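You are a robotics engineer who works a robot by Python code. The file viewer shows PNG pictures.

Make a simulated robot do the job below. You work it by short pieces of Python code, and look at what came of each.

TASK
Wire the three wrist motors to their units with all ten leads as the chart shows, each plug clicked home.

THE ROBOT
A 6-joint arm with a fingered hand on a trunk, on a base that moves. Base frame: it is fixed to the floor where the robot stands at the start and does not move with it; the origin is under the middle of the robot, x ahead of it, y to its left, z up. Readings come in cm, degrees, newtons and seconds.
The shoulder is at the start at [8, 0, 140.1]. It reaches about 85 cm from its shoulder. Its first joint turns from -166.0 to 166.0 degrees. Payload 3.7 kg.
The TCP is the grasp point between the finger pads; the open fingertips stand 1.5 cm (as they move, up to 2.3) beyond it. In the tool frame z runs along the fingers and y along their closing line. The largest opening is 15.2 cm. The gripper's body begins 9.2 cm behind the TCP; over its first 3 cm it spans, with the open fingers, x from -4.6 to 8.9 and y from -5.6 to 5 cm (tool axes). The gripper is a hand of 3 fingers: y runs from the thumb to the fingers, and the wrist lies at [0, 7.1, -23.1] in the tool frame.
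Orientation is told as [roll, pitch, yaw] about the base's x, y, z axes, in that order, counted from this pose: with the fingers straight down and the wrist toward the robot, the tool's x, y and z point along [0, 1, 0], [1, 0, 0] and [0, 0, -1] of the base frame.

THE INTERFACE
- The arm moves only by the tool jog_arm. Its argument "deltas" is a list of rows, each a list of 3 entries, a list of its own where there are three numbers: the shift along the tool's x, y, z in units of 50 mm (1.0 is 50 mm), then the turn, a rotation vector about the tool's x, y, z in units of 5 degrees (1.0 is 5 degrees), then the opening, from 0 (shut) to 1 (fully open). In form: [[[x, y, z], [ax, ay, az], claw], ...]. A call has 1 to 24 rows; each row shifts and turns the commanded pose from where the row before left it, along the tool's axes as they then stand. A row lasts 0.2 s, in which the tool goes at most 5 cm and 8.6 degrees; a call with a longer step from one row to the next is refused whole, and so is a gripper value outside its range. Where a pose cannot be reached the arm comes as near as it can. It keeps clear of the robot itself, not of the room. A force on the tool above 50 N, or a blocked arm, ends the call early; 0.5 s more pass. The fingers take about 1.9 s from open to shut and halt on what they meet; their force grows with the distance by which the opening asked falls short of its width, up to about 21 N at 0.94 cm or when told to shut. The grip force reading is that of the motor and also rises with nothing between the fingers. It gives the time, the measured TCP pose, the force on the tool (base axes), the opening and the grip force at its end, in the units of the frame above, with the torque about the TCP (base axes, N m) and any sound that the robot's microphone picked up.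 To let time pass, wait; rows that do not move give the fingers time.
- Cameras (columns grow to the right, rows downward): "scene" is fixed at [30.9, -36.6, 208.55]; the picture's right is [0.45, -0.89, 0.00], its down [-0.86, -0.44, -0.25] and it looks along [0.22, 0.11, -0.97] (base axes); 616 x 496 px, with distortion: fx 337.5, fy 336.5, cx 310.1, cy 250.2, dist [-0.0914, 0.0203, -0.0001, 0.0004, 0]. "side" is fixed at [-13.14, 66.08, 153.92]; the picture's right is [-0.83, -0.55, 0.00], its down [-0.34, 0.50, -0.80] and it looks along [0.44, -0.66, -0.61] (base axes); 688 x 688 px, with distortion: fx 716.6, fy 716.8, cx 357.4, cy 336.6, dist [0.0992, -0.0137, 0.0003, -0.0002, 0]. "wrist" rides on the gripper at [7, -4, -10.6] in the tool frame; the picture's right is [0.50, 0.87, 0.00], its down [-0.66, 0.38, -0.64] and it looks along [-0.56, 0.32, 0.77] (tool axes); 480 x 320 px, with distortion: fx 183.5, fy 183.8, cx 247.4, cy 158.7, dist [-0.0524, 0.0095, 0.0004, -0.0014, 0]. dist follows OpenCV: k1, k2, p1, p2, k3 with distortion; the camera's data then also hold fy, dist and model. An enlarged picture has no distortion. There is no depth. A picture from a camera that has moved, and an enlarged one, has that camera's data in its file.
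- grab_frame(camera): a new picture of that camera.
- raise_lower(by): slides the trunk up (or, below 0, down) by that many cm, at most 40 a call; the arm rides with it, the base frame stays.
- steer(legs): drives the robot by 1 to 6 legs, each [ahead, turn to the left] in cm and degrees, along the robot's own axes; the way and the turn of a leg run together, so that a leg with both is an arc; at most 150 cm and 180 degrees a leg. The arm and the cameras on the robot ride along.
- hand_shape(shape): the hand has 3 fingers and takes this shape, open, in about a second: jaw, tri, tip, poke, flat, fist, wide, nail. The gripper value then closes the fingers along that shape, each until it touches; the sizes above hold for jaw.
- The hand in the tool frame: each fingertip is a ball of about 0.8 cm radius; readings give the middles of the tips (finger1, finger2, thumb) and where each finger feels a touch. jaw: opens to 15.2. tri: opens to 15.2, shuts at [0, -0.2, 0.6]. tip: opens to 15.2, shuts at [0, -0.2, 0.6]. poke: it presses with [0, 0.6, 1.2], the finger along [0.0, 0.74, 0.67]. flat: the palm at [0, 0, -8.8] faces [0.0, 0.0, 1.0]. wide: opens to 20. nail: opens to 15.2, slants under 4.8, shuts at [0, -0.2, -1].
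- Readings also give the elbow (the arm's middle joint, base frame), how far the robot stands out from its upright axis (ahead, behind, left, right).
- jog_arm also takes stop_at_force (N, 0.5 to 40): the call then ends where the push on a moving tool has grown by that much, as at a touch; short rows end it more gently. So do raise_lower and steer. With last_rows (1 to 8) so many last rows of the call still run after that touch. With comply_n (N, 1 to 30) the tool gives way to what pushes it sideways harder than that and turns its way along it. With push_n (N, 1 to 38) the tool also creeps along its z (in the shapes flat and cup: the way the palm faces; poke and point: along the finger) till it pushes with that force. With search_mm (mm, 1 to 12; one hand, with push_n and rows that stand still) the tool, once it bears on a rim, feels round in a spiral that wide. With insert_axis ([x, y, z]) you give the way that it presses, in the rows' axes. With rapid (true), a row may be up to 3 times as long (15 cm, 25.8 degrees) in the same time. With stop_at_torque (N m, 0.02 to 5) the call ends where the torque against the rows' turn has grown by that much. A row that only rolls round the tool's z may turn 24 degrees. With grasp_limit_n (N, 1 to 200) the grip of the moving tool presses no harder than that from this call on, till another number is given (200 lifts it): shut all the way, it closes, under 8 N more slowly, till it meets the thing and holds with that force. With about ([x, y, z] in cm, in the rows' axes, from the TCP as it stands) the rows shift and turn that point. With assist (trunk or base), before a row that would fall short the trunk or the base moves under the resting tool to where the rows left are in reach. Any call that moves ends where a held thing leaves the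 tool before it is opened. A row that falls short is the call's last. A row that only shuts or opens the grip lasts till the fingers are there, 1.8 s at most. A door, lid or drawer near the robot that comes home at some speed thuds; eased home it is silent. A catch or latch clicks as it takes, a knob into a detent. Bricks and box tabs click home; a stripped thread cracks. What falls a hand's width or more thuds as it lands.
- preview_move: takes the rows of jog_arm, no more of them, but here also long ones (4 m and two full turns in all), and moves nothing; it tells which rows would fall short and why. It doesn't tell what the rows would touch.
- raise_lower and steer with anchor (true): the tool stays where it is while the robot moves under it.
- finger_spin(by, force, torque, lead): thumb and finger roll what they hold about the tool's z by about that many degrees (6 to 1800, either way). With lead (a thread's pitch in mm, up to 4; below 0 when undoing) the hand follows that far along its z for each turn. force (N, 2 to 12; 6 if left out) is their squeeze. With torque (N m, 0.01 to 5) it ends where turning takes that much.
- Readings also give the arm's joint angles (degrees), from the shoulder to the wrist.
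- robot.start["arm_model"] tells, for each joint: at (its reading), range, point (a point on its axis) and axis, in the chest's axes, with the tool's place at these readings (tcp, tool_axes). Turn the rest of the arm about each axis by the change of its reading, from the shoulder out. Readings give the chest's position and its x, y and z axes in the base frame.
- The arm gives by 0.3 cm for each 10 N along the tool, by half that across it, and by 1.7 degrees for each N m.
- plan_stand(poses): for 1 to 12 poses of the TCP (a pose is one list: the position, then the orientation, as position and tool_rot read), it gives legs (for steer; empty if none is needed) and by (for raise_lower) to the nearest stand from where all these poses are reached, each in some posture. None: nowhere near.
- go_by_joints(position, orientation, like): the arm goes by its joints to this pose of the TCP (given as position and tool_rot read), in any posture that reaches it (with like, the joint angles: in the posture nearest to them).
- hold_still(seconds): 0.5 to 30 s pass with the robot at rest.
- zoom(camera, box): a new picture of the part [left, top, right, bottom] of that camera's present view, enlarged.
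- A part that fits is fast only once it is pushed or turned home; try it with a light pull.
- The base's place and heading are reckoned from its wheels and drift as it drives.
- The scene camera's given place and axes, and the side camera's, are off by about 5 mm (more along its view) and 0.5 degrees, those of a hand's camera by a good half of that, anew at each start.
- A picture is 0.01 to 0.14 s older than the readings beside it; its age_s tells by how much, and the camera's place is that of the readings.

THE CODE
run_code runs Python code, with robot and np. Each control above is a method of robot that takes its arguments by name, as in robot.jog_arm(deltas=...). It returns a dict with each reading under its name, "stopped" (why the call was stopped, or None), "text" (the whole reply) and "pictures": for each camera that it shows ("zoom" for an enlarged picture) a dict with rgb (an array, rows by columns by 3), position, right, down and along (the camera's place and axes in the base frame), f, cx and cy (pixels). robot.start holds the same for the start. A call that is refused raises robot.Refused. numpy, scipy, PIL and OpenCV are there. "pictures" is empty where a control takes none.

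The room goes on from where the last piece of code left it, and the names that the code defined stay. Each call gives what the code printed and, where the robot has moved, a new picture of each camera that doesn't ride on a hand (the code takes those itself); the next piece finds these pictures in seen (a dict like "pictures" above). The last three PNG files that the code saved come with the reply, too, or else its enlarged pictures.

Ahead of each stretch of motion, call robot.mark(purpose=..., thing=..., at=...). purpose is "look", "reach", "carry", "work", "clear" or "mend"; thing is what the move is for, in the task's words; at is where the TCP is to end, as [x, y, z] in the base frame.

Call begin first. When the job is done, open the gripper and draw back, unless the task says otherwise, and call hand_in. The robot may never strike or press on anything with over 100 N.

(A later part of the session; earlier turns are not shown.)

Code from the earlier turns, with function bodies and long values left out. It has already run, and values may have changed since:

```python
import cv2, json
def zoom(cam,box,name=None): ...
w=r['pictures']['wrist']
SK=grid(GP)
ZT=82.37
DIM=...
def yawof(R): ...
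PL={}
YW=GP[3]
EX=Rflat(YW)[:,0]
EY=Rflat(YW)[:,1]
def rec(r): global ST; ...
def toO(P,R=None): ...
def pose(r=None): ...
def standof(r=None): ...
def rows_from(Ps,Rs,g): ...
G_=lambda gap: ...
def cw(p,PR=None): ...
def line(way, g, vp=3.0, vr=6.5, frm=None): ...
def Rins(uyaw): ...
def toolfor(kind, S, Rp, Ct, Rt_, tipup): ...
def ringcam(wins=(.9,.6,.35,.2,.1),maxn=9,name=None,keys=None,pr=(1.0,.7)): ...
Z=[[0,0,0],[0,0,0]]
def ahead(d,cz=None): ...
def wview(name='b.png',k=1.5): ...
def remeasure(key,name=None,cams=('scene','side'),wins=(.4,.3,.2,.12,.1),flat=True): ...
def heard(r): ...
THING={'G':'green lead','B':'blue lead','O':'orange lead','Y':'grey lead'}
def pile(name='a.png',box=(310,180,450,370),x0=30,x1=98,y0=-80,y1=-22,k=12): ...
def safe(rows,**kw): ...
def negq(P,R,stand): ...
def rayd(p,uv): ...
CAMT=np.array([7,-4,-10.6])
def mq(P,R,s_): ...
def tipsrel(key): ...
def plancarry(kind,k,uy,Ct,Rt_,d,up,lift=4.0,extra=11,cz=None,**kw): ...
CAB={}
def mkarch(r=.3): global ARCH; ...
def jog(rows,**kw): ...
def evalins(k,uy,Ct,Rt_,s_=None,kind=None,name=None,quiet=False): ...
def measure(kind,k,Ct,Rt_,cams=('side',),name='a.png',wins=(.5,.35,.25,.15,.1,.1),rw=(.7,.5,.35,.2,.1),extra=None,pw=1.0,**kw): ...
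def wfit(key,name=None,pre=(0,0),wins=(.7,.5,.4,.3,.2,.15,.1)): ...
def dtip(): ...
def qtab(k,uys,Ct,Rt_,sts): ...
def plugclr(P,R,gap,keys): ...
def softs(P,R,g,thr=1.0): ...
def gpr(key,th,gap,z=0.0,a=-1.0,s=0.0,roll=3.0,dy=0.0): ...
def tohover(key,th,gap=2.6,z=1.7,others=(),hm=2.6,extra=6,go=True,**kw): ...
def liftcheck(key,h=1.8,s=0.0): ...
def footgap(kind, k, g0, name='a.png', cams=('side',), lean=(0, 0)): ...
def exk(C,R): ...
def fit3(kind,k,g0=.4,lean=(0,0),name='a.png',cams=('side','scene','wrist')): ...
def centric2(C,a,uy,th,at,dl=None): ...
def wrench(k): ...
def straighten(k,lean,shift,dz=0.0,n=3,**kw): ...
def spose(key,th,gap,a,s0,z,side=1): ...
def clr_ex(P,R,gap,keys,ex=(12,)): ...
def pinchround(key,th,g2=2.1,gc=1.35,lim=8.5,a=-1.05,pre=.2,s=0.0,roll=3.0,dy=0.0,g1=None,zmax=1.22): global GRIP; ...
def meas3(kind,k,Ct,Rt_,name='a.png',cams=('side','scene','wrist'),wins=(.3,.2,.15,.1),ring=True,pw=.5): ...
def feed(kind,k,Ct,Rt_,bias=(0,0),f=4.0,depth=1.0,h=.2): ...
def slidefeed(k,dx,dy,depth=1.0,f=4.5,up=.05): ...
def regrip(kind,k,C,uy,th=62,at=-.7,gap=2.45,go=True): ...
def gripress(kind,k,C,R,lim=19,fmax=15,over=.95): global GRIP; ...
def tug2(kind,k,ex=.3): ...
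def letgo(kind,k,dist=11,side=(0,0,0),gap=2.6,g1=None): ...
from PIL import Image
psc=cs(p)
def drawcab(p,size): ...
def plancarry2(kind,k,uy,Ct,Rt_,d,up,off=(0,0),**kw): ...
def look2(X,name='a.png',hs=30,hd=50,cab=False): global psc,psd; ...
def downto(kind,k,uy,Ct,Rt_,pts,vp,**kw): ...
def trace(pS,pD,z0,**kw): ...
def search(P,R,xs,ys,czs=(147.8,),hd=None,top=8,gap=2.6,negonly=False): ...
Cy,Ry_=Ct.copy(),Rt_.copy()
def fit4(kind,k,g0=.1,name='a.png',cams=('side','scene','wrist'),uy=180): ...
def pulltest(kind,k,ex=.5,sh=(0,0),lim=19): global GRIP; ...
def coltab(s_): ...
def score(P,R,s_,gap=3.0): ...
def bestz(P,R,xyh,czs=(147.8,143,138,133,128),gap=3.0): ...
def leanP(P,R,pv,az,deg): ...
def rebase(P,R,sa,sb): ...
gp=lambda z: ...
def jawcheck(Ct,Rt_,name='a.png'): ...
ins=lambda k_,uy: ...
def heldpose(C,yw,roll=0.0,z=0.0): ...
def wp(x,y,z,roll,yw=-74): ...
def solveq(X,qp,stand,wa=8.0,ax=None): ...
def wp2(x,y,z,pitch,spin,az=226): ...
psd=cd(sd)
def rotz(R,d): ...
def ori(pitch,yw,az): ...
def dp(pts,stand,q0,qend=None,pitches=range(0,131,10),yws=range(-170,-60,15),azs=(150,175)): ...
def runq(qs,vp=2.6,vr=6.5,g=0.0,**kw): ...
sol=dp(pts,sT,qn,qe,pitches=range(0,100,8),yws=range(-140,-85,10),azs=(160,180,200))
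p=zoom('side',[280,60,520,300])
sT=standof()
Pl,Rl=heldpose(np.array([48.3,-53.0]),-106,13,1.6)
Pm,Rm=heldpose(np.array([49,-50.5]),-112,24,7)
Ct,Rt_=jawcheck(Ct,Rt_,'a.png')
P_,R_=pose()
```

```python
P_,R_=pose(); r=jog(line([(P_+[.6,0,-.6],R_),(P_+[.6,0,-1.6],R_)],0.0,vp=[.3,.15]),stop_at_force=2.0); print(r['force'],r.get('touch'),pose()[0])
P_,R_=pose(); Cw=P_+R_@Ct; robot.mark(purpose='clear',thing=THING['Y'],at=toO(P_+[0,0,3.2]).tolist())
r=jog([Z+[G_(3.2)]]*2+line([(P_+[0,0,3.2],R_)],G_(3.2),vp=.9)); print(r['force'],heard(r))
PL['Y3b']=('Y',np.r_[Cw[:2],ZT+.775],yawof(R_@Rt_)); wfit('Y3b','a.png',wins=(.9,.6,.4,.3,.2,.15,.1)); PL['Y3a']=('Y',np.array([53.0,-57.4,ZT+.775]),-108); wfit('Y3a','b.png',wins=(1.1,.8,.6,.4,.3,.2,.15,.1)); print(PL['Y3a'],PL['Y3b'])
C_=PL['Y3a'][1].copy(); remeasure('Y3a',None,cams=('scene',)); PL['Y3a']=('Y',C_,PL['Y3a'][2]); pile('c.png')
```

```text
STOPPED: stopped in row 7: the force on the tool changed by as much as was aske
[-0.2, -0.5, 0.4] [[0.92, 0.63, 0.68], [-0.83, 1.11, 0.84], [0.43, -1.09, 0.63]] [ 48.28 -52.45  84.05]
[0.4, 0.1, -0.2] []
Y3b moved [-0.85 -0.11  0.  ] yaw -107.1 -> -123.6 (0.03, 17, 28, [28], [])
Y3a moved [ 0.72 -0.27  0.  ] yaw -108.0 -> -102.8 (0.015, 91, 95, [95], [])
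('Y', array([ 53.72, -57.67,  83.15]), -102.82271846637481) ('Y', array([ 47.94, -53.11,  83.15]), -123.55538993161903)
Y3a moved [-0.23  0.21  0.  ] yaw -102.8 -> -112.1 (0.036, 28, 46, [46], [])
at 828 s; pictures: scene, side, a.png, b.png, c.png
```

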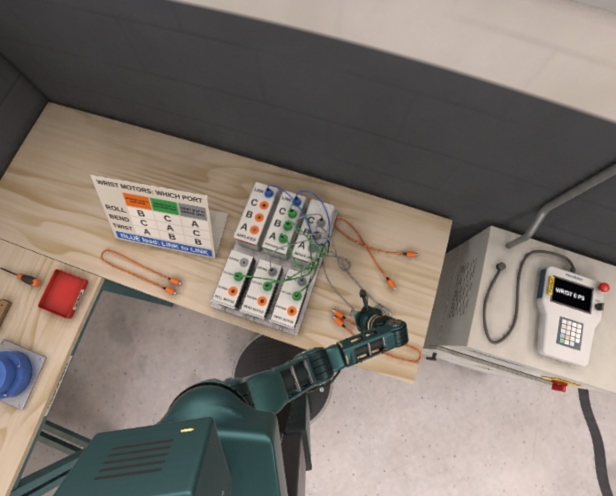

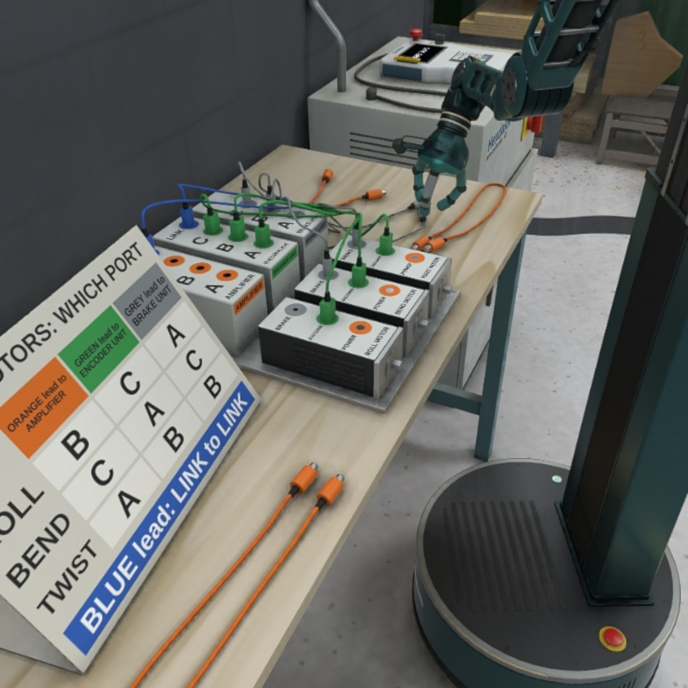

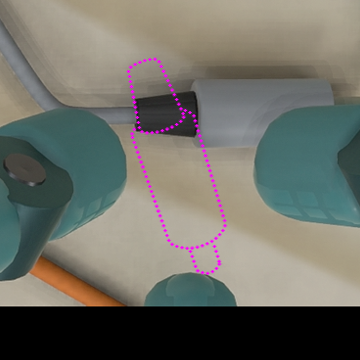

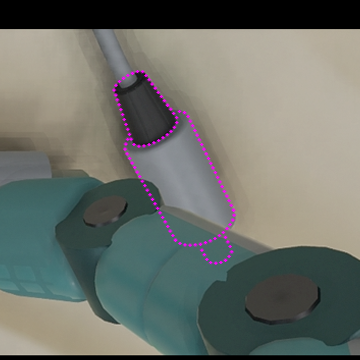

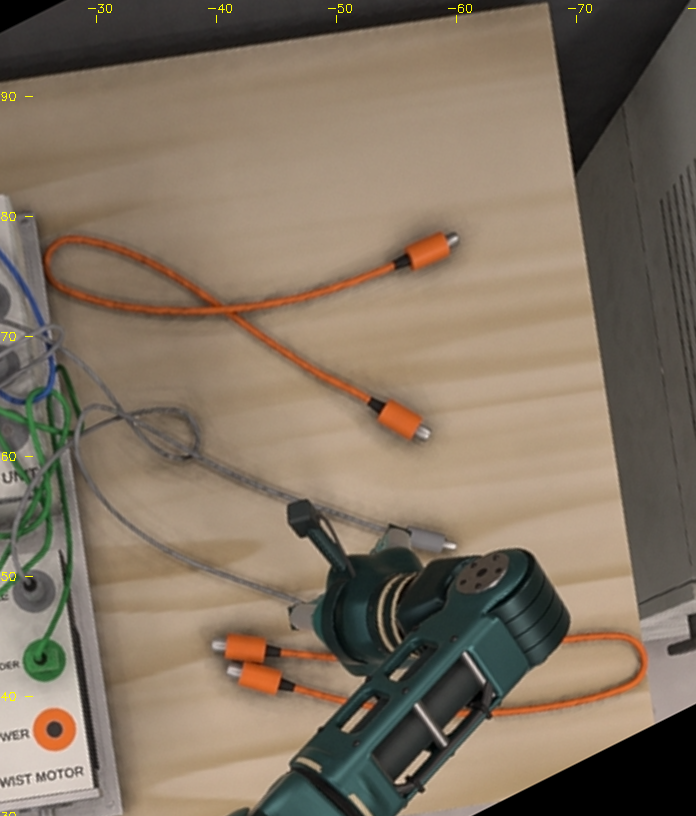

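```python
wview('b.png',2); pw=cw(w)
def wguess(key,uvb,uvt,k=2):
    kind=PL[key][0]; z=ZT+DIM[kind]['H']/2; pw=cw(w); f=lambda uv:(lambda o,v:o+v*(z-o[2])/v[2])(*rayd(pw,np.array(uv)/k-.25)); A,B=f(uvb),f(uvt); d=(B-A)/np.linalg.norm(B-A)
    PL[key]=(kind,A+d*(DIM[kind]['L']/2+DIM[kind]['Lk']),np.degrees(np.arctan2(d[1],d[0]))); print(PL[key])
PL['Y3b']=('Y',np.array([51.0,-52.7,ZT+.775]),-50); wfit('Y3b','a.png',wins=(1.2,.9,.6,.4,.3,.2,.15,.1)); print(PL['Y3b'])
```

```text
Y3b moved [-0.55 -0.84  0.  ] yaw -50.0 -> -51.7 (0.016, 108, 114, [114], [])
('Y', array([ 50.45, -53.54,  83.15]), -51.698386098008086)
at 828 s; pictures: b.png, a.png
```

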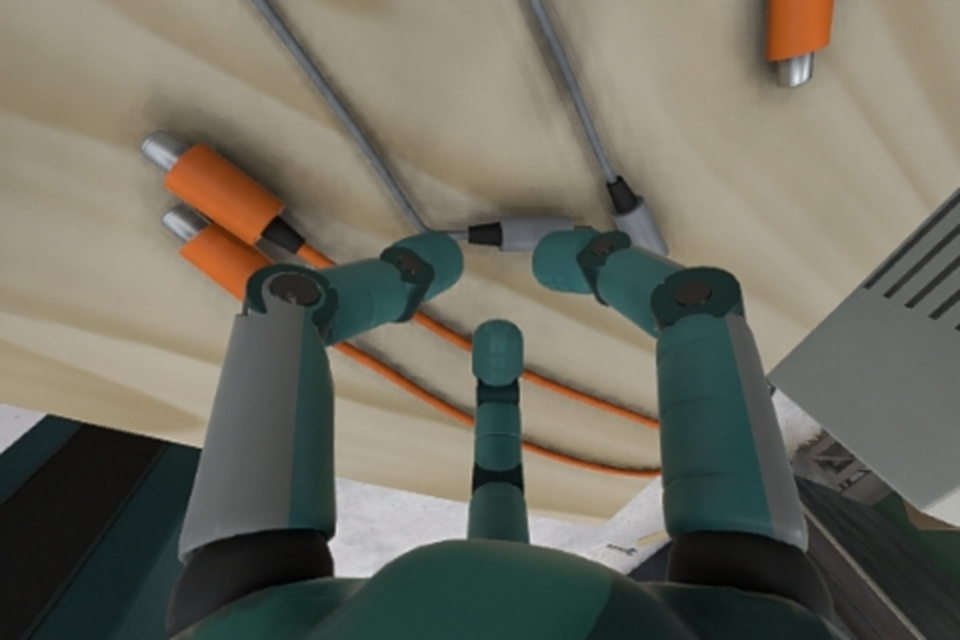

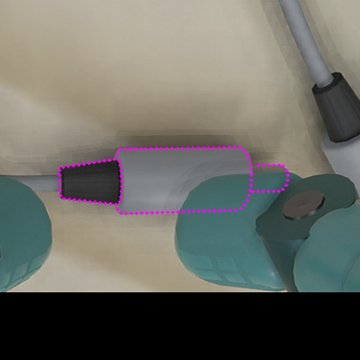

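```python
look2(SK['brkA']+[-1,-1,2],'a.png',hs=24,hd=42); psA=(psc,psd); look2(SK['roll_brake']+[0,-4,3],'b.png',hs=34,hd=80); psB=(psc,psd)
```

```text
at 828 s; pictures: a.png, b.png
```

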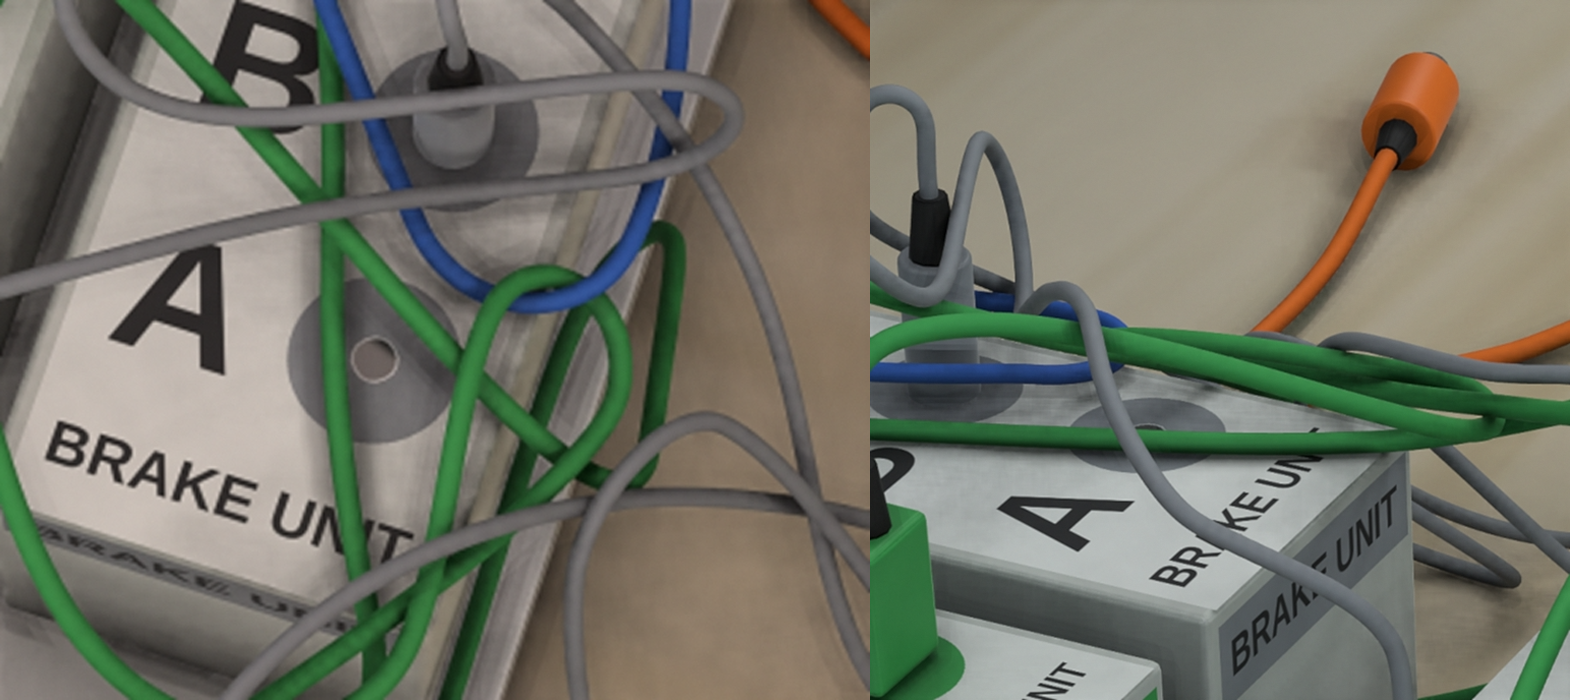

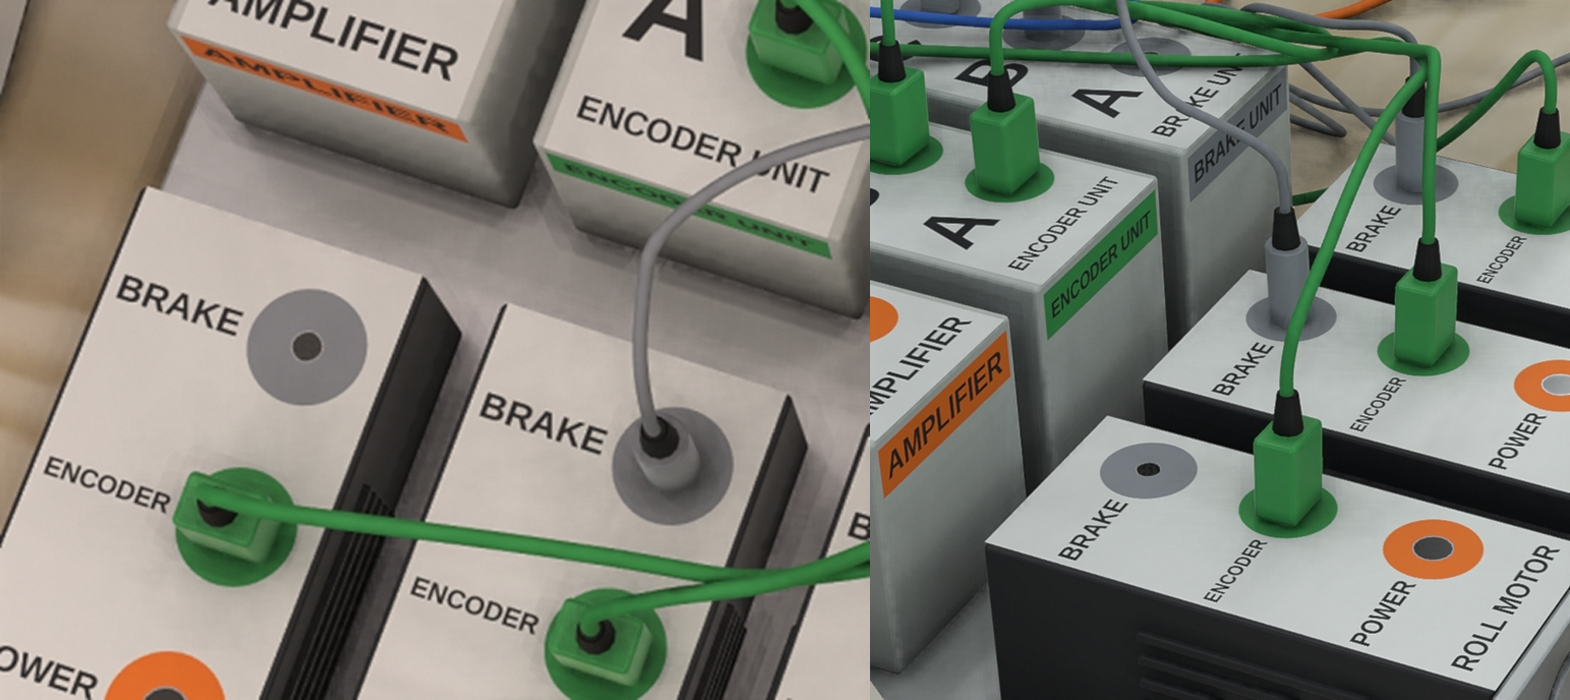

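```python
CAB['Yp']=np.vstack([CAB['Yp'][:9],[(62.5,-19.3,99.5),(64.5,-23,99.5),(66.5,-26,99),(66.5,-27,97),(65,-25.3,95.3),(62,-22.8,96.4),(58.5,-20.2,98.6),(55,-16.8,98.8),(51,-14.3,98.5),(48,-13.8,98.2),(46.3,-14.3,96.8)]]); CAB['G2']=np.vstack([CAB['G2'],[(39.4,-6.3,97.3),(39.1,-4.8,95.6)]]); mkarch()
qtab('roll_brake',(235,250,285,300,315),Cy,Ry_,[ahead(0),ahead(0,142)])
key='Y3b'; PL['O2a']=('O',np.array([42.3,-43.7,ZT+1.03]),78); PL['O2b']=('O',np.array([44.9,-42.5,ZT+1.03]),87)
Ps,Rs,Q=tohover(key,49,others=['Y3a','O2a','O2b'],go=False,z=1.9,hm=1.5); print(np.c_[Ps,Ps+Rs@CAMT].round(1))
P,R=gpr(key,48,2.1,0,-1.05); print(plugclr(P,R,2.3,['Y3a','O2a','O2b']),mq(P,R,standof()))
```

```text
roll_brake 235  15/ 14/ 8 q5  -26 q6  -33 q7 -119 |  16/ 14/ 8 q5  -20 q6  -44 q7 -126
roll_brake 250   3/ 12/ 6 q5   19 q6  -32 q7 -169 |   8/ 12/ 6 q5   15 q6  -43 q7 -164
roll_brake 285  33/ 11/ 5 q5   59 q6  -64 q7  139 |  22/ 11/ 4 q5   55 q6  -70 q7  150
roll_brake 300  39/ 12/ 5 q5   63 q6  -76 q7  128 |  33/ 11/ 4 q5   61 q6  -82 q7  139
roll_brake 315  28/ 10/ 4 q5   64 q6  -87 q7  118 |  23/ 10/ 4 q5   64 q6  -92 q7  129
rows 9 len 3 arm clr 14.1 hand clr 1.5 margin 10.2 zmax 87 q [  79.   23.    0.   58.   30. -105.   34.] [ 72.  -3.   0.  80.  39. -49.  43.]
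plug clr 0.95 soft 12.1
[[ 48.1 -52.4  87.2  51.7 -46.8  98.8]
 [ 48.4 -52.5  87.   51.8 -46.8  98.5]
 [ 48.9 -52.7  86.6  52.  -46.7  98. ]
 [ 49.3 -52.8  86.3  52.1 -46.5  97.7]
 [ 49.6 -52.9  86.1  52.1 -46.2  97.4]
 [ 49.8 -53.   86.1  52.1 -46.   97.2]
 [ 50.  -53.   86.2  52.1 -45.6  97. ]
 [ 50.  -53.   86.3  51.9 -45.3  96.9]
 [ 50.  -53.   86.5  51.7 -44.9  96.9]
 [ 49.9 -53.   86.6  51.7 -44.8  96.9]]
({'Y3a': (np.float64(2.91), 0), 'O2a': (np.float64(3.95), 18), 'O2b': (np.float64(3.82), 16)}, array([-0.12,  0.31,  1.34,  0.09,  0.68,  1.76]))  44/ 13/13
at 828 s; pictures: none, as the robot has not moved
```

```python
robot.mark(purpose='reach',thing=THING['Y'],at=toO(P).tolist())
r=safe(rows_from(Ps,Rs,G_(2.6))); wfit(key,'b.png',wins=(.6,.45,.3,.2,.15,.1)); print(tipsrel(key))
r=jog(line([gpr(key,48,2.25,.55,-1.05,0,3,1)],G_(2.25),vp=.5),stop_at_force=2.5); print(r['force'],r.get('touch'),dtip()); wfit(key,'b.png',wins=(.4,.3,.2,.15,.1)); print(tipsrel(key))
ok=pinchround(key,48,g2=2.25,dy=1,pre=.23)
if ok: Ct,Rt_=liftcheck(key)
```

```text
Y3b moved [-0.05 -0.15  0.  ] yaw -51.7 -> -52.1 (0.009, 79, 87, [87], [])
[[0.99, -0.29, 5.65], [-1.14, -2.02, 3.07], [-1.24, 1.77, 3.35]]
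[0.2, 0.1, -0.1] None 3.4
Y3b moved [0.   0.19 0.  ] yaw -52.1 -> -51.7 (0.017, 110, 122, [122], [])
[[1.11, -0.09, 3.72], [-0.82, -1.66, 1.41], [-0.9, 1.72, 1.62]]
STOPPED: stopped in row 7: the force on the tool changed by as much as was aske
[[0.81, -0.17, 2.91], [-1.0, -1.67, 0.78], [-1.21, 1.7, 0.79]] [0.5, 0.0, 1.7] [None, [-2.47, 0.77, 1.06], None] 3.37
[[-0.3, -0.11, 2.16], [-1.05, -1.3, 0.84], [-1.06, 1.32, 0.88]] [-0.34, 0.49, 3.2] [[0.49, 0.14, 1.1], [-1.01, 0.2, 0.45], [-0.35, -1.24, 0.61]] 1.88 7.8 2.62
[-0.1, -0.5, -0.5] 1.88 3.9 2.85
in hand [-0.08 -0.17  1.52] (0.009, 87, 103, [103], []) theta 46.5 side -2.9 roll -7.0 tips(a,s,u) [[-0.15, -0.28, 1.7], [-1.15, -1.46, 0.09], [-1.19, 1.38, 0.39]]
1.88 3.9 [None, ([-1.24, -0.71, 0.43], 31), ([-1.07, 0.75, 0.23], 17)]
theta 46.5 side -2.9 roll 2.8 tips(a,s,u) [[-0.15, 0.01, 1.72], [-1.15, -1.43, 0.34], [-1.19, 1.42, 0.15]]
at 837 s; pictures: scene, side, b.png, a.png
```

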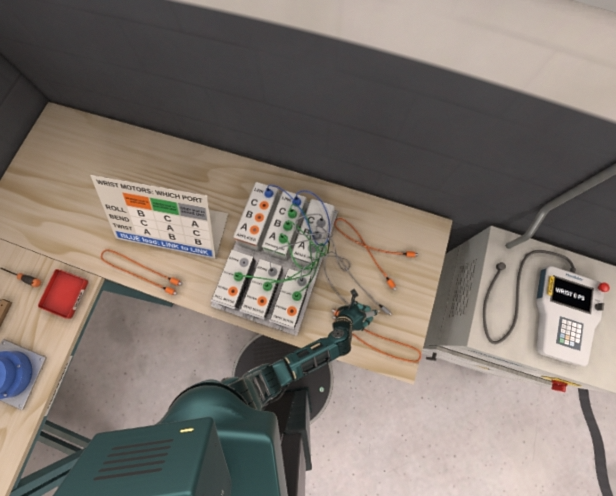

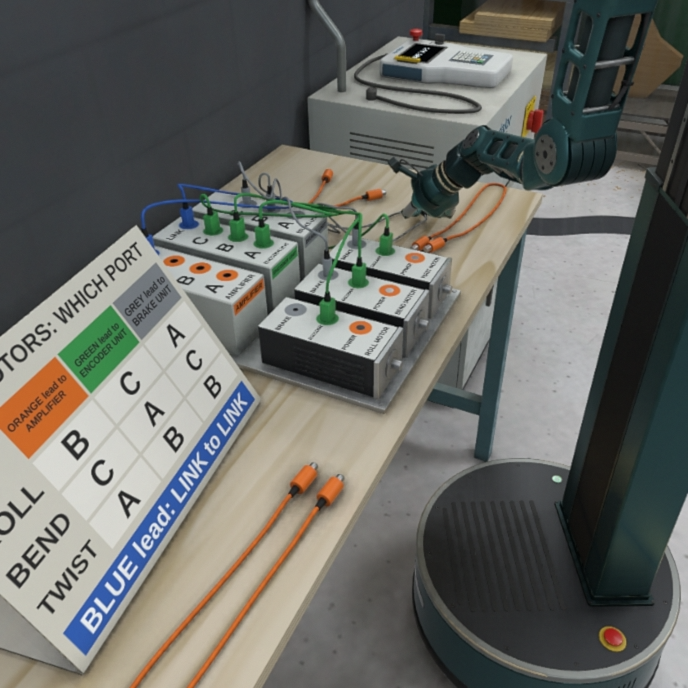

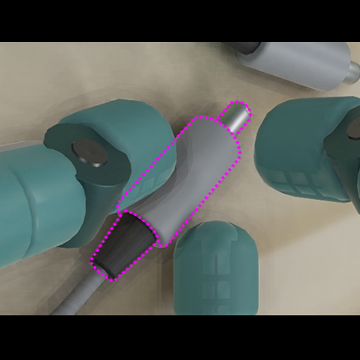

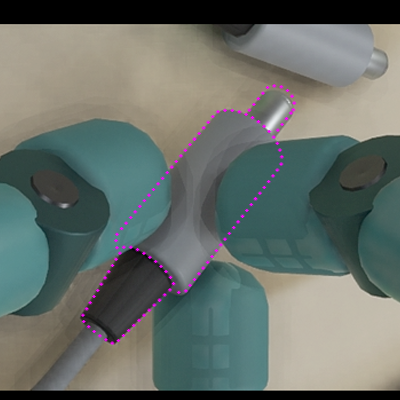

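```python
k='roll_brake'
for uy in (255,280,290,300,310): evalins(k,uy,Ct,Rt_)
GRIP=G_(.3); PAD=3.5; pre,rows,Ps,Rs,Q=plancarry('Y',k,296,Ct,Rt_,0,6.0,lift=1.5,extra=9,vp=2.4,vr=6); PAD=2
for P,R in list(zip(Ps,Rs))[::2]: print((P+R@(Ct+Rt_[:,0]*2.75)).round(1),softs(P,R,1.6,2.5)[0])
```

```text
roll_brake 255  18/  8/ 2 hard {'motors': (0.5, 0), 'roll_enc': (0.5, 7), 'bend_brake': (1.0, 4)} soft {'G2': (-1.6, 18), 'Yp': (-0.3, 20)} cam [ 51.3 -16.2  97.9]
roll_brake 280  37/  7/ 0 hard {'motors': (0.5, 0), 'roll_enc': (1.1, 7), 'encA': (-0.5, 20), 'bend_brake': (1.1, 4)} soft {'G2': (0.5, 9), 'Yp': (-1.0, 18)} cam [ 55.9 -12.2  97.9]
roll_brake 290  42/  8/ 1 hard {'motors': (0.5, 0), 'encA': (0.2, 20)} soft {'Yp': (-0.7, 18)} cam [ 57.2 -10.1  97.9]
roll_brake 300  35/  9/ 3 hard {'motors': (0.5, 0)} soft {'Yp': (0.1, 18)} cam [58.1 -7.8 97.9]
roll_brake 310  23/  7/ 2 hard {'motors': (0.5, 0), 'units': (0.4, 3)} soft {} cam [58.6 -5.3 97.9]
rows 27 len 60 arm clr 14.7 hand clr 2.8 margin 13.6 zmax 107 q [ 73.  -3.   0.  83.  38. -53.  44.] [ 25.  16.   0.  80.  68. -84. 141.]
[[   0   50  -53   87   51  -45   98   73   -3   83   38  -53   44   14   12   14   12]
 [   2   51  -50   89   53  -43  100   70   -3   89   38  -60   52   14   11   14   11]
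 [   4   52  -46   92   54  -41  104   66   -2   96   37  -70   63   14    8   14    8]
 [   6   53  -43   95   55  -38  107   62   -1  102   38  -78   74   14    6   14    6]
 [   8   54  -39   97   57  -36  110   58    2  106   39  -85   84   15    5   15    5]
 [  10   54  -36  100   58  -33  113   54    5  109   41  -91   94   15    4   15    4]
 [  12   54  -32  103   59  -30  115   50    9  111   43  -96  103   15    4   15    4]
 [  14   54  -28  105   60  -27  117   46   12  112   46 -100  113   15    3   15    3]
 [  16   54  -23  106   60  -23  118   41   15  112   49 -101  121   15    4   15    4]
 [  18   52  -19  107   60  -19  118   37   16  110   52 -101  129   14    4   14    4]
 [  20   51  -15  107   59  -16  117   33   17  106   55  -99  134   14    4   14    4]
 [  22   49  -10  106   59  -12  115   29   17  101   59  -96  138   13    4   13    4]
 [  24   47   -7  104   58   -9  111   26   18   92   63  -91  140   11    3   11    3]
 [  26   45   -5  101   57   -8  106   25   16   81   67  -85  141    8    1    8    1]]
[ 52.3 -55.6  86.3] {}
[ 53.5 -52.7  87.8] {}
[ 54.6 -48.8  90.1] {}
[ 55.6 -44.9  92.5] {}
[ 56.2 -41.   94.9] {}
[ 56.6 -37.   97.4] {}
[ 56.8 -32.9  99.8] {}
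[ 56.5 -28.6 101.8] {}
[ 55.5 -23.9 103.1] {}
[ 53.9 -19.2 103.4] {}
[ 51.9 -14.5 103.2] {}
[ 49.7  -9.9 102.3] {}
[ 47.4  -5.9 100.2] {}
[44.9 -4.  96.9] {}
at 837 s; pictures: none, as the robot has not moved
```

```python
PAD=3.5; pre,rows,Ps,Rs,Q=plancarry('Y',k,300,Ct,Rt_,0,5.0,lift=1.5,extra=9,vp=2.4,vr=6); PAD=2
GRIP=G_(.3); robot.mark(purpose='carry',thing=THING['Y'],at=toO(toolfor('Y',SK[k],Rins(YW+300),Ct,Rt_,-1.1)[0]).tolist())
r=safe(pre+rows,grasp_limit_n=11); print(r['force'],r['finger_force'],dtip(),r.get('touch'))
Ct,Rt_=measure('Y',k,Ct,Rt_,rw=(1.2,.9,.6,.4,.2,.1)); wview('b.png',2); pile('c.png')
```

```text
rows 27 len 60 arm clr 13.3 hand clr 2.8 margin 11.6 zmax 108 q [ 73.  -3.   0.  83.  38. -53.  44.] [ 25.  19.   0.  73.  69. -86. 136.]
[[   0   50  -53   87   51  -45   98   73   -3   83   38  -53   44   14   12   14   12]
 [   2   51  -50   89   52  -43  100   70   -3   90   37  -61   52   14   11   14   11]
 [   4   52  -46   92   54  -41  104   66   -2   97   37  -70   63   14    8   14    8]
 [   6   53  -43   95   55  -38  107   62    0  103   37  -79   74   14    6   14    6]
 [   8   54  -39   98   57  -35  110   58    3  107   39  -87   84   15    5   15    5]
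 [  10   54  -35  101   58  -33  113   54    6  110   40  -93   94   15    5   15    5]
 [  12   54  -32  103   59  -30  116   49    9  112   43  -99  104   15    4   15    4]
 [  14   54  -27  105   59  -26  118   45   13  113   46 -102  113   15    4   15    4]
 [  16   53  -23  107   59  -22  119   40   15  113   49 -103  121   15    4   15    4]
 [  18   52  -18  107   59  -18  119   36   16  111   52 -103  128   14    4   14    4]
 [  20   50  -14  107   59  -15  118   31   17  107   56 -101  133   14    4   14    4]
 [  22   48  -10  106   58  -11  115   28   18  100   59  -98  136   13    4   13    4]
 [  24   47   -7  103   58   -8  110   25   18   88   63  -93  136   11    3   11    3]
 [  26   45   -5  100   58   -8  105   25   19   76   68  -87  136    8    1    8    1]]
[-0.7, -0.1, -0.3] 8.3 2.82 [[0.32, 0.44, 1.19], [-1.0, 0.18, 0.53], [-0.31, -1.08, 0.6]]
rings {'roll_brake': 72, 'bend_brake': 59, 'roll_enc': 53, 'bend_enc': 41, 'bend_pow': 12, 'twist_pow': 18} res 0.008 seen-read [-0.09  0.32 -0.09] rot [ 0.09  0.18 -0.69]
(0.015, 168, 196, [88, 108], [[0.0, 0.0]])
tip-socket (rig) [-0.41  0.43  4.73] lean -4.7 0.4 u yaw 122.5
theta 49.1 side 0.5 roll -0.4 tips(a,s,u) [[-0.33, -0.14, 1.49], [-1.21, -1.38, 0.22], [-1.23, 1.44, 0.1]] 8.3
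at 844 s; pictures: scene, side, a.png, b.png, c.png
```

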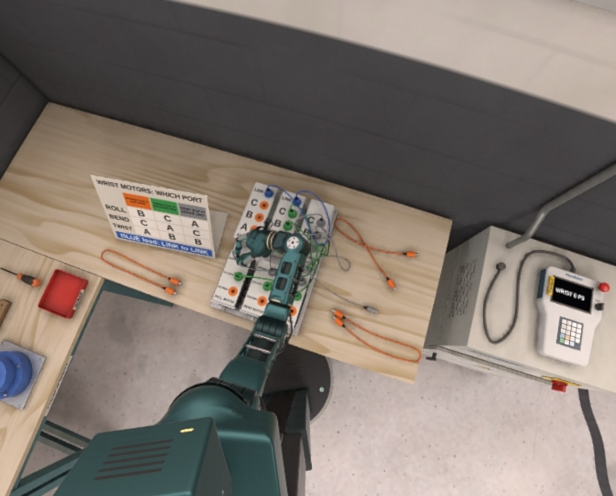

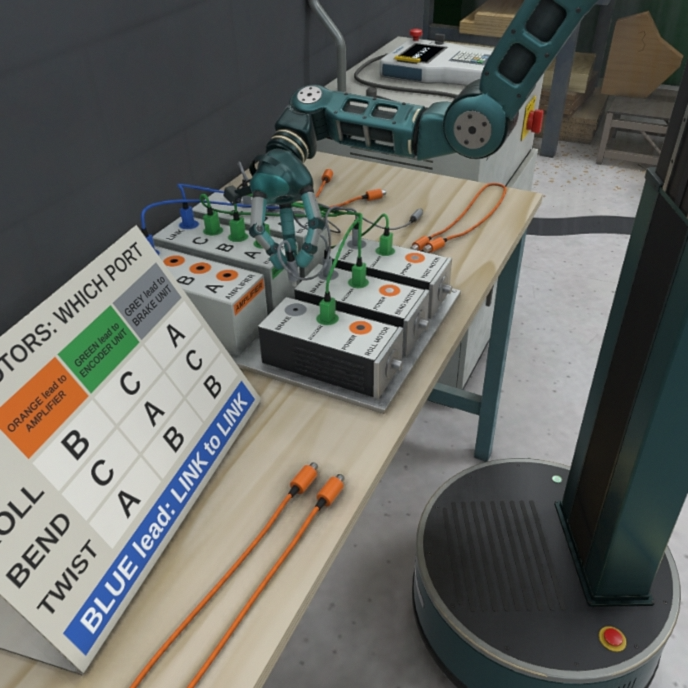

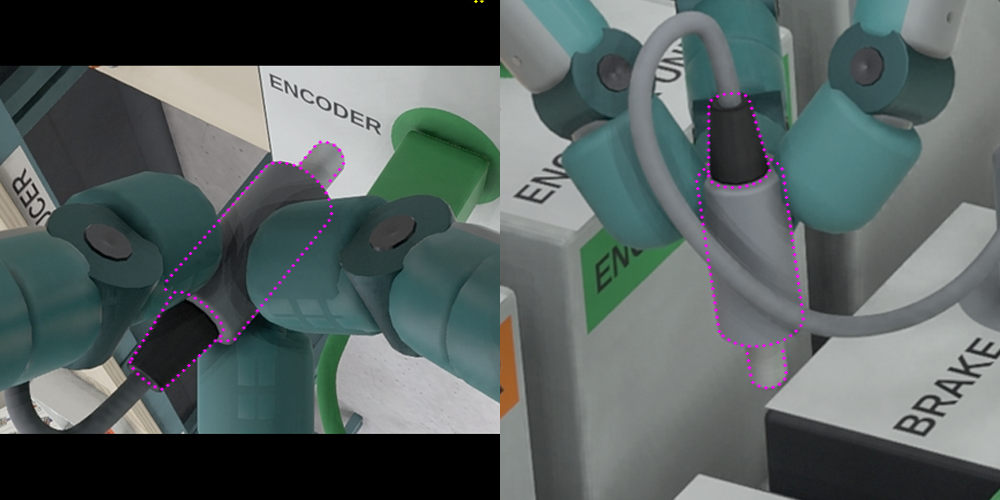

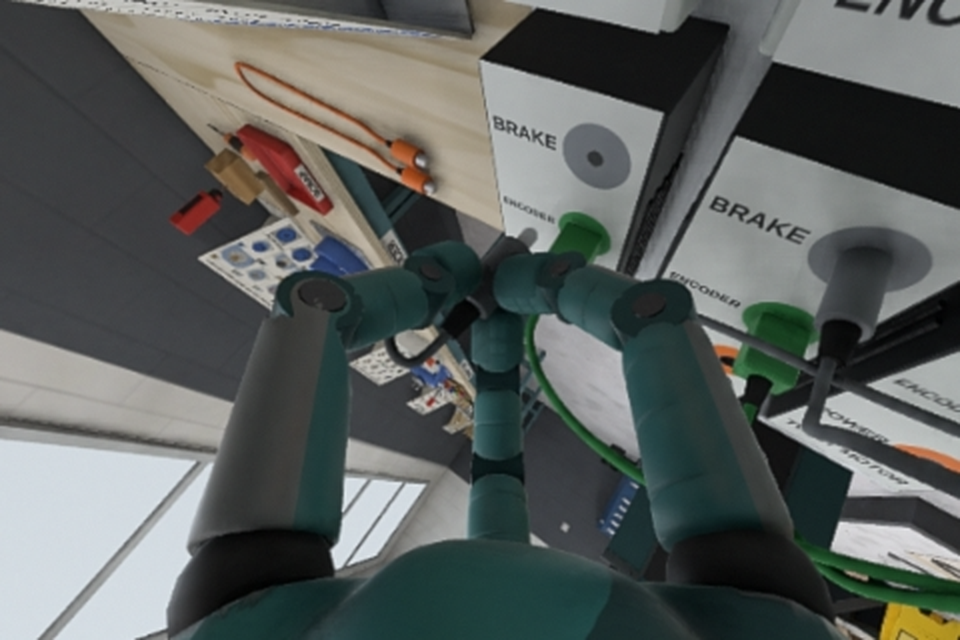

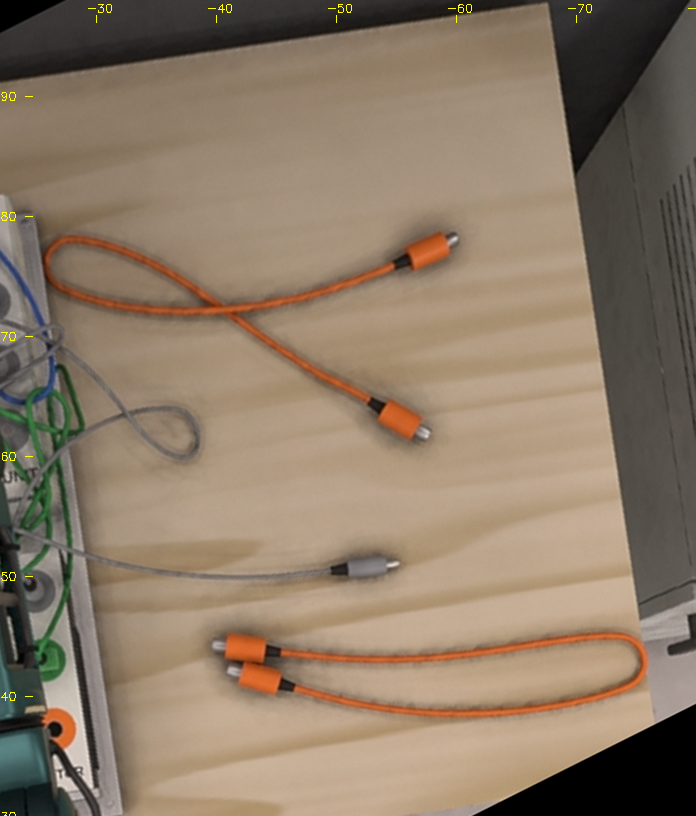

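```python
look2(SK[k]+[0,-1,5],'a.png',hs=24,hd=56)
```

```text
at 844 s; pictures: a.png
```

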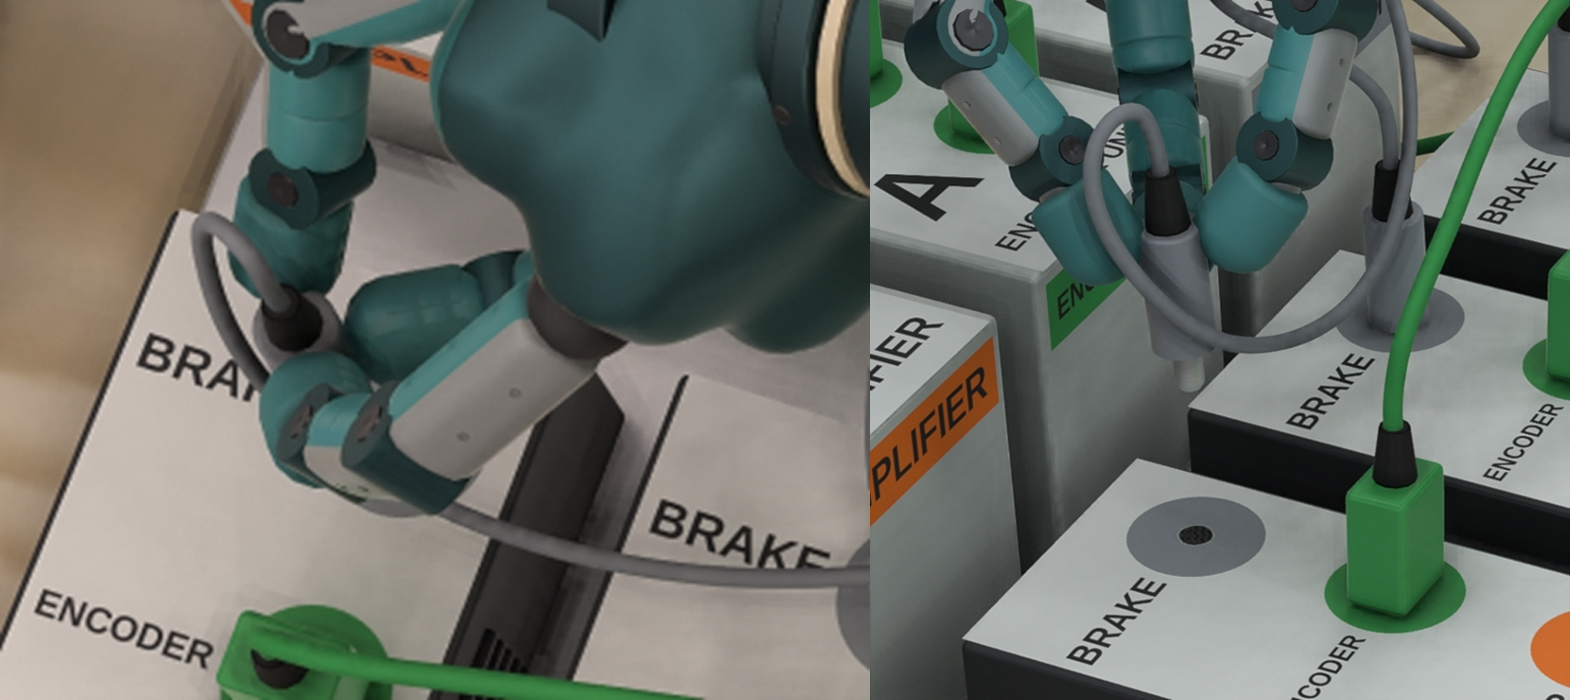

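```python
r=downto('Y',k,300,Ct,Rt_,[(0,0,2.0),(0,0,.6)],[.7,.35],grasp_limit_n=9.5,stop_at_force=3.5)
Ct,Rt_=meas3('Y',k,Ct,Rt_); wview('c.png',2)
```

```text
[0.2, 0.0, 0.0] 4.1 2.82 [None, [-0.96, 0.16, 0.6], [-0.29, -1.12, 0.61]] []
rings {'bend_brake': 58, 'roll_brake': 52, 'bend_enc': 13, 'roll_pow': 37, 'twist_pow': 46} res 0.006 seen-read [-0.08  0.08  0.12] rot [ 0.08  0.17 -0.78]
tip [ 0.05 -0.03  0.71] lean [-0.   1.1] (0.016, 222, 250, [108, 59, 83], [[-0.03, 0.01], [0.04, -0.02]])
theta 48.4 side 1.0 roll -0.9 tips(a,s,u) [[-0.22, -0.14, 1.61], [-1.21, -1.38, 0.24], [-1.26, 1.44, 0.15]]
at 846 s; pictures: scene, side, a.png, c.png
```

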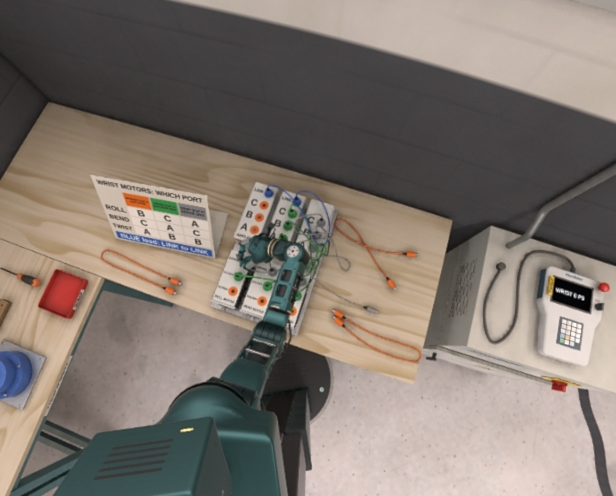

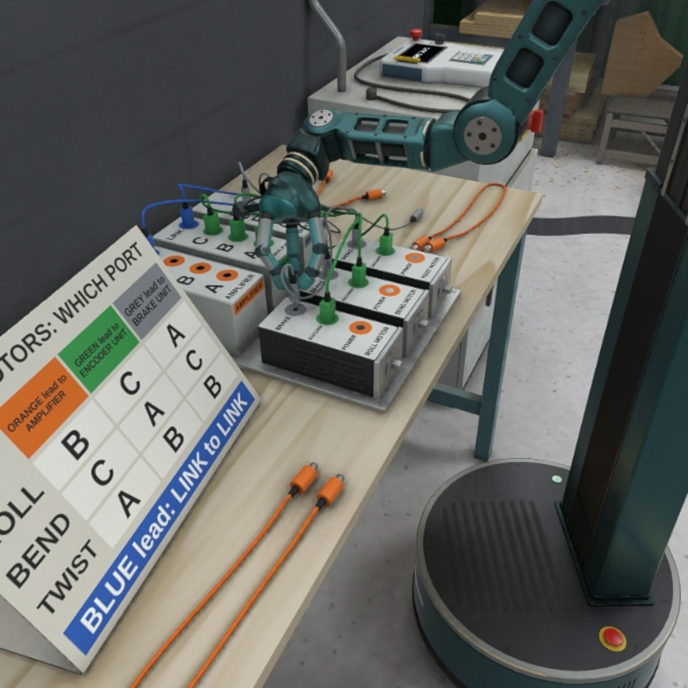

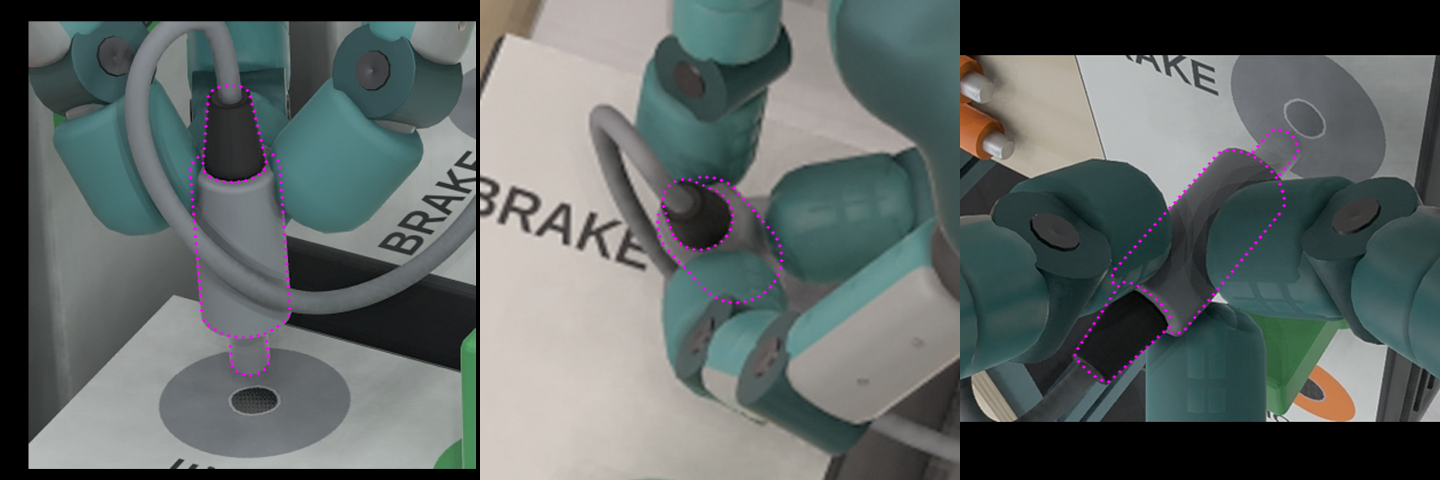

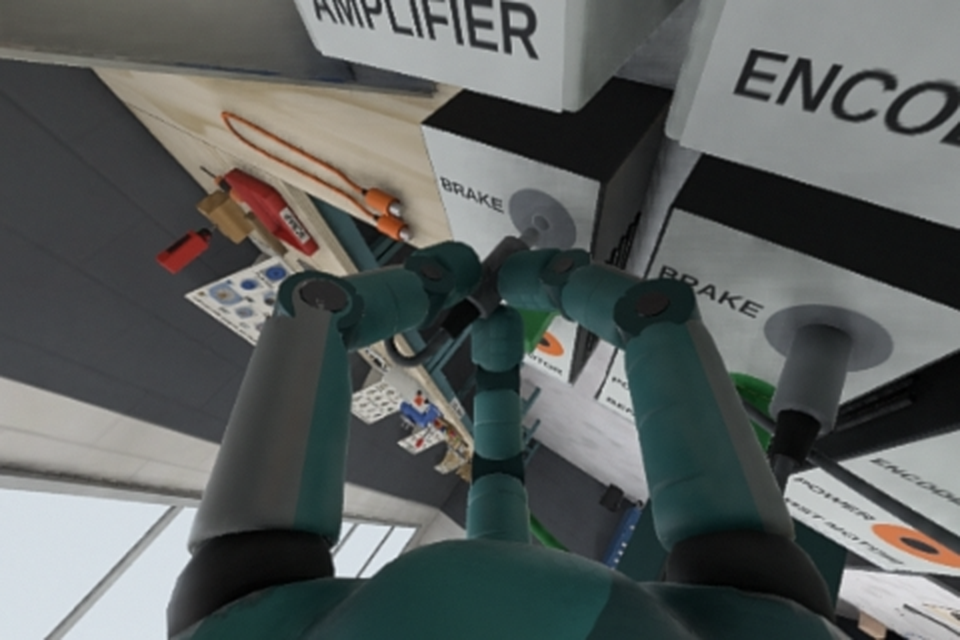

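```python
robot.mark(purpose='work',thing=THING['Y'],at=toO(pose()[0]-[0,0,1.9]).tolist()); e=feed('Y',k,Ct,Rt_,f=3.5,h=.2,depth=.95); Ct,Rt_=meas3('Y',k,Ct,Rt_,ring=False)
```

```text
STOPPED: stopped in row 14: the force on the tool changed by as much as was ask
rings {'bend_brake': 57, 'roll_brake': 30, 'roll_enc': 13, 'roll_pow': 37} res 0.004 seen-read [ 0.08 -0.14 -0.13] rot [ 0.25  0.19 -0.77]
fed [ 0.04 -0.13 -0.46] (array([ 0.9, -1.4,  1.1]), array([-3., -0.,  1.])) 9.6 2.56 []
tip [-0.1   0.07 -0.38] lean [ 2. -2.] (0.015, 206, 239, [106, 55, 78], [[-0.05, 0.01], [0.05, -0.03]])
theta 52.2 side 1.1 roll -0.9 tips(a,s,u) [[-0.57, -0.04, 1.56], [-1.21, -1.32, 0.16], [-1.27, 1.24, 0.25]]
at 850 s; pictures: scene, side, a.png
```

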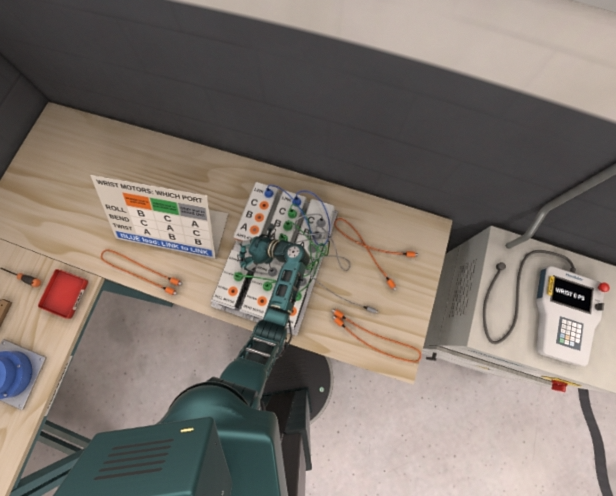

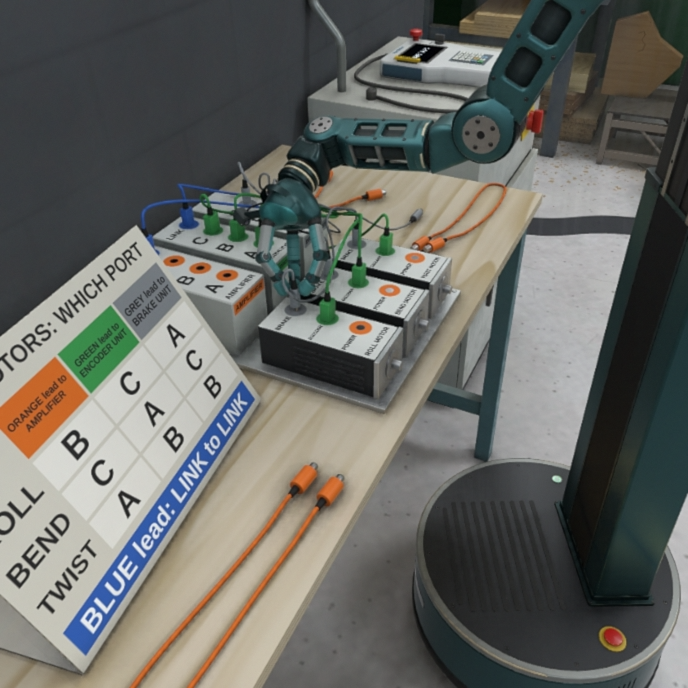

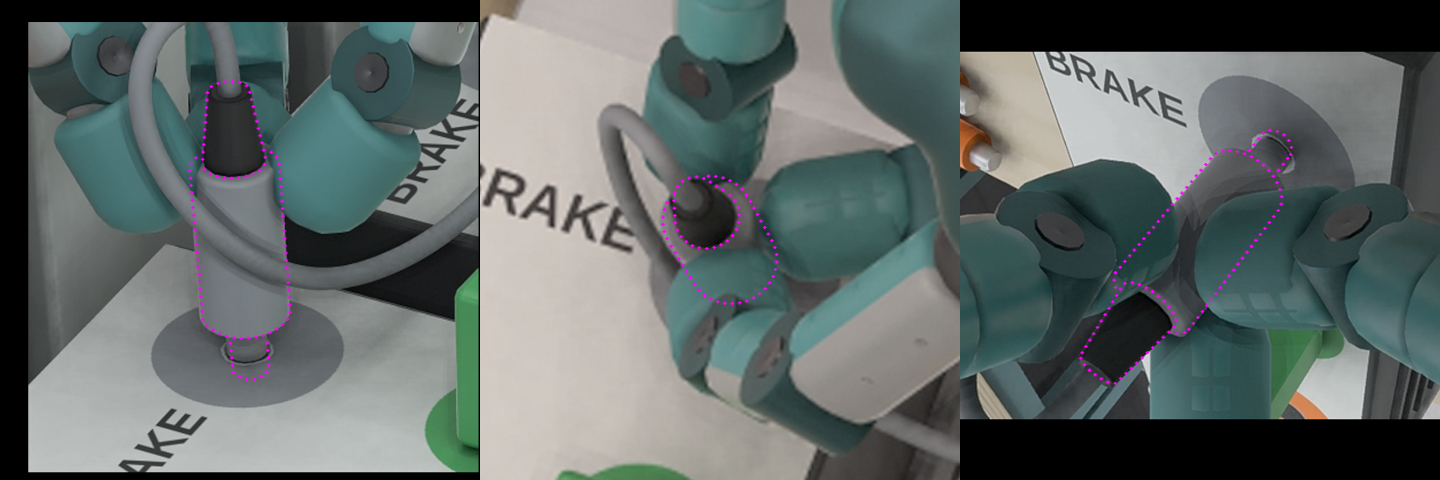

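```python
P_,R_=pose(); d=EX*-.03+EY*.05
r=jog(line([(P_+d-[0,0,.2],R_),(P_+d-[0,0,1.0],R_)],0.0,vp=[.1,.15]),stop_at_force=9); print(wrench(k),r['finger_force'],dtip(),r.get('touch'),heard(r))
C2,R2=fit3('Y',k,.4)
```

```text
(array([ 0.3, -0.8,  8.1]), array([-7., -1.,  4.])) 9.3 2.61 [[0.17, 0.28, 1.2], [-1.05, 0.22, 0.53], [-0.29, -1.08, 0.54]] []
rings {'bend_brake': 58, 'roll_brake': 26, 'roll_enc': 20, 'roll_pow': 38} res 0.005 seen-read [-0.04  0.12  0.14] rot [ 0.29  0.14 -0.76]
foot [ 0.01 -0.02  0.35] lean [ 2.4 -2.4] (0.021, 205, 232, [101, 58, 73], [[-0.08, 0.01], [0.01, -0.03]])
theta 52.5 side 1.3 roll -1.0 tips(a,s,u) [[-0.5, -0.11, 1.43], [-1.07, -1.31, 0.11], [-1.15, 1.3, 0.2]] [([0.12, -0.19, 0.58], 72), ([-1.06, -0.77, 0.12], 9), ([-1.08, 0.74, 0.15], 11)]
at 852 s; pictures: scene, side, a.png
```

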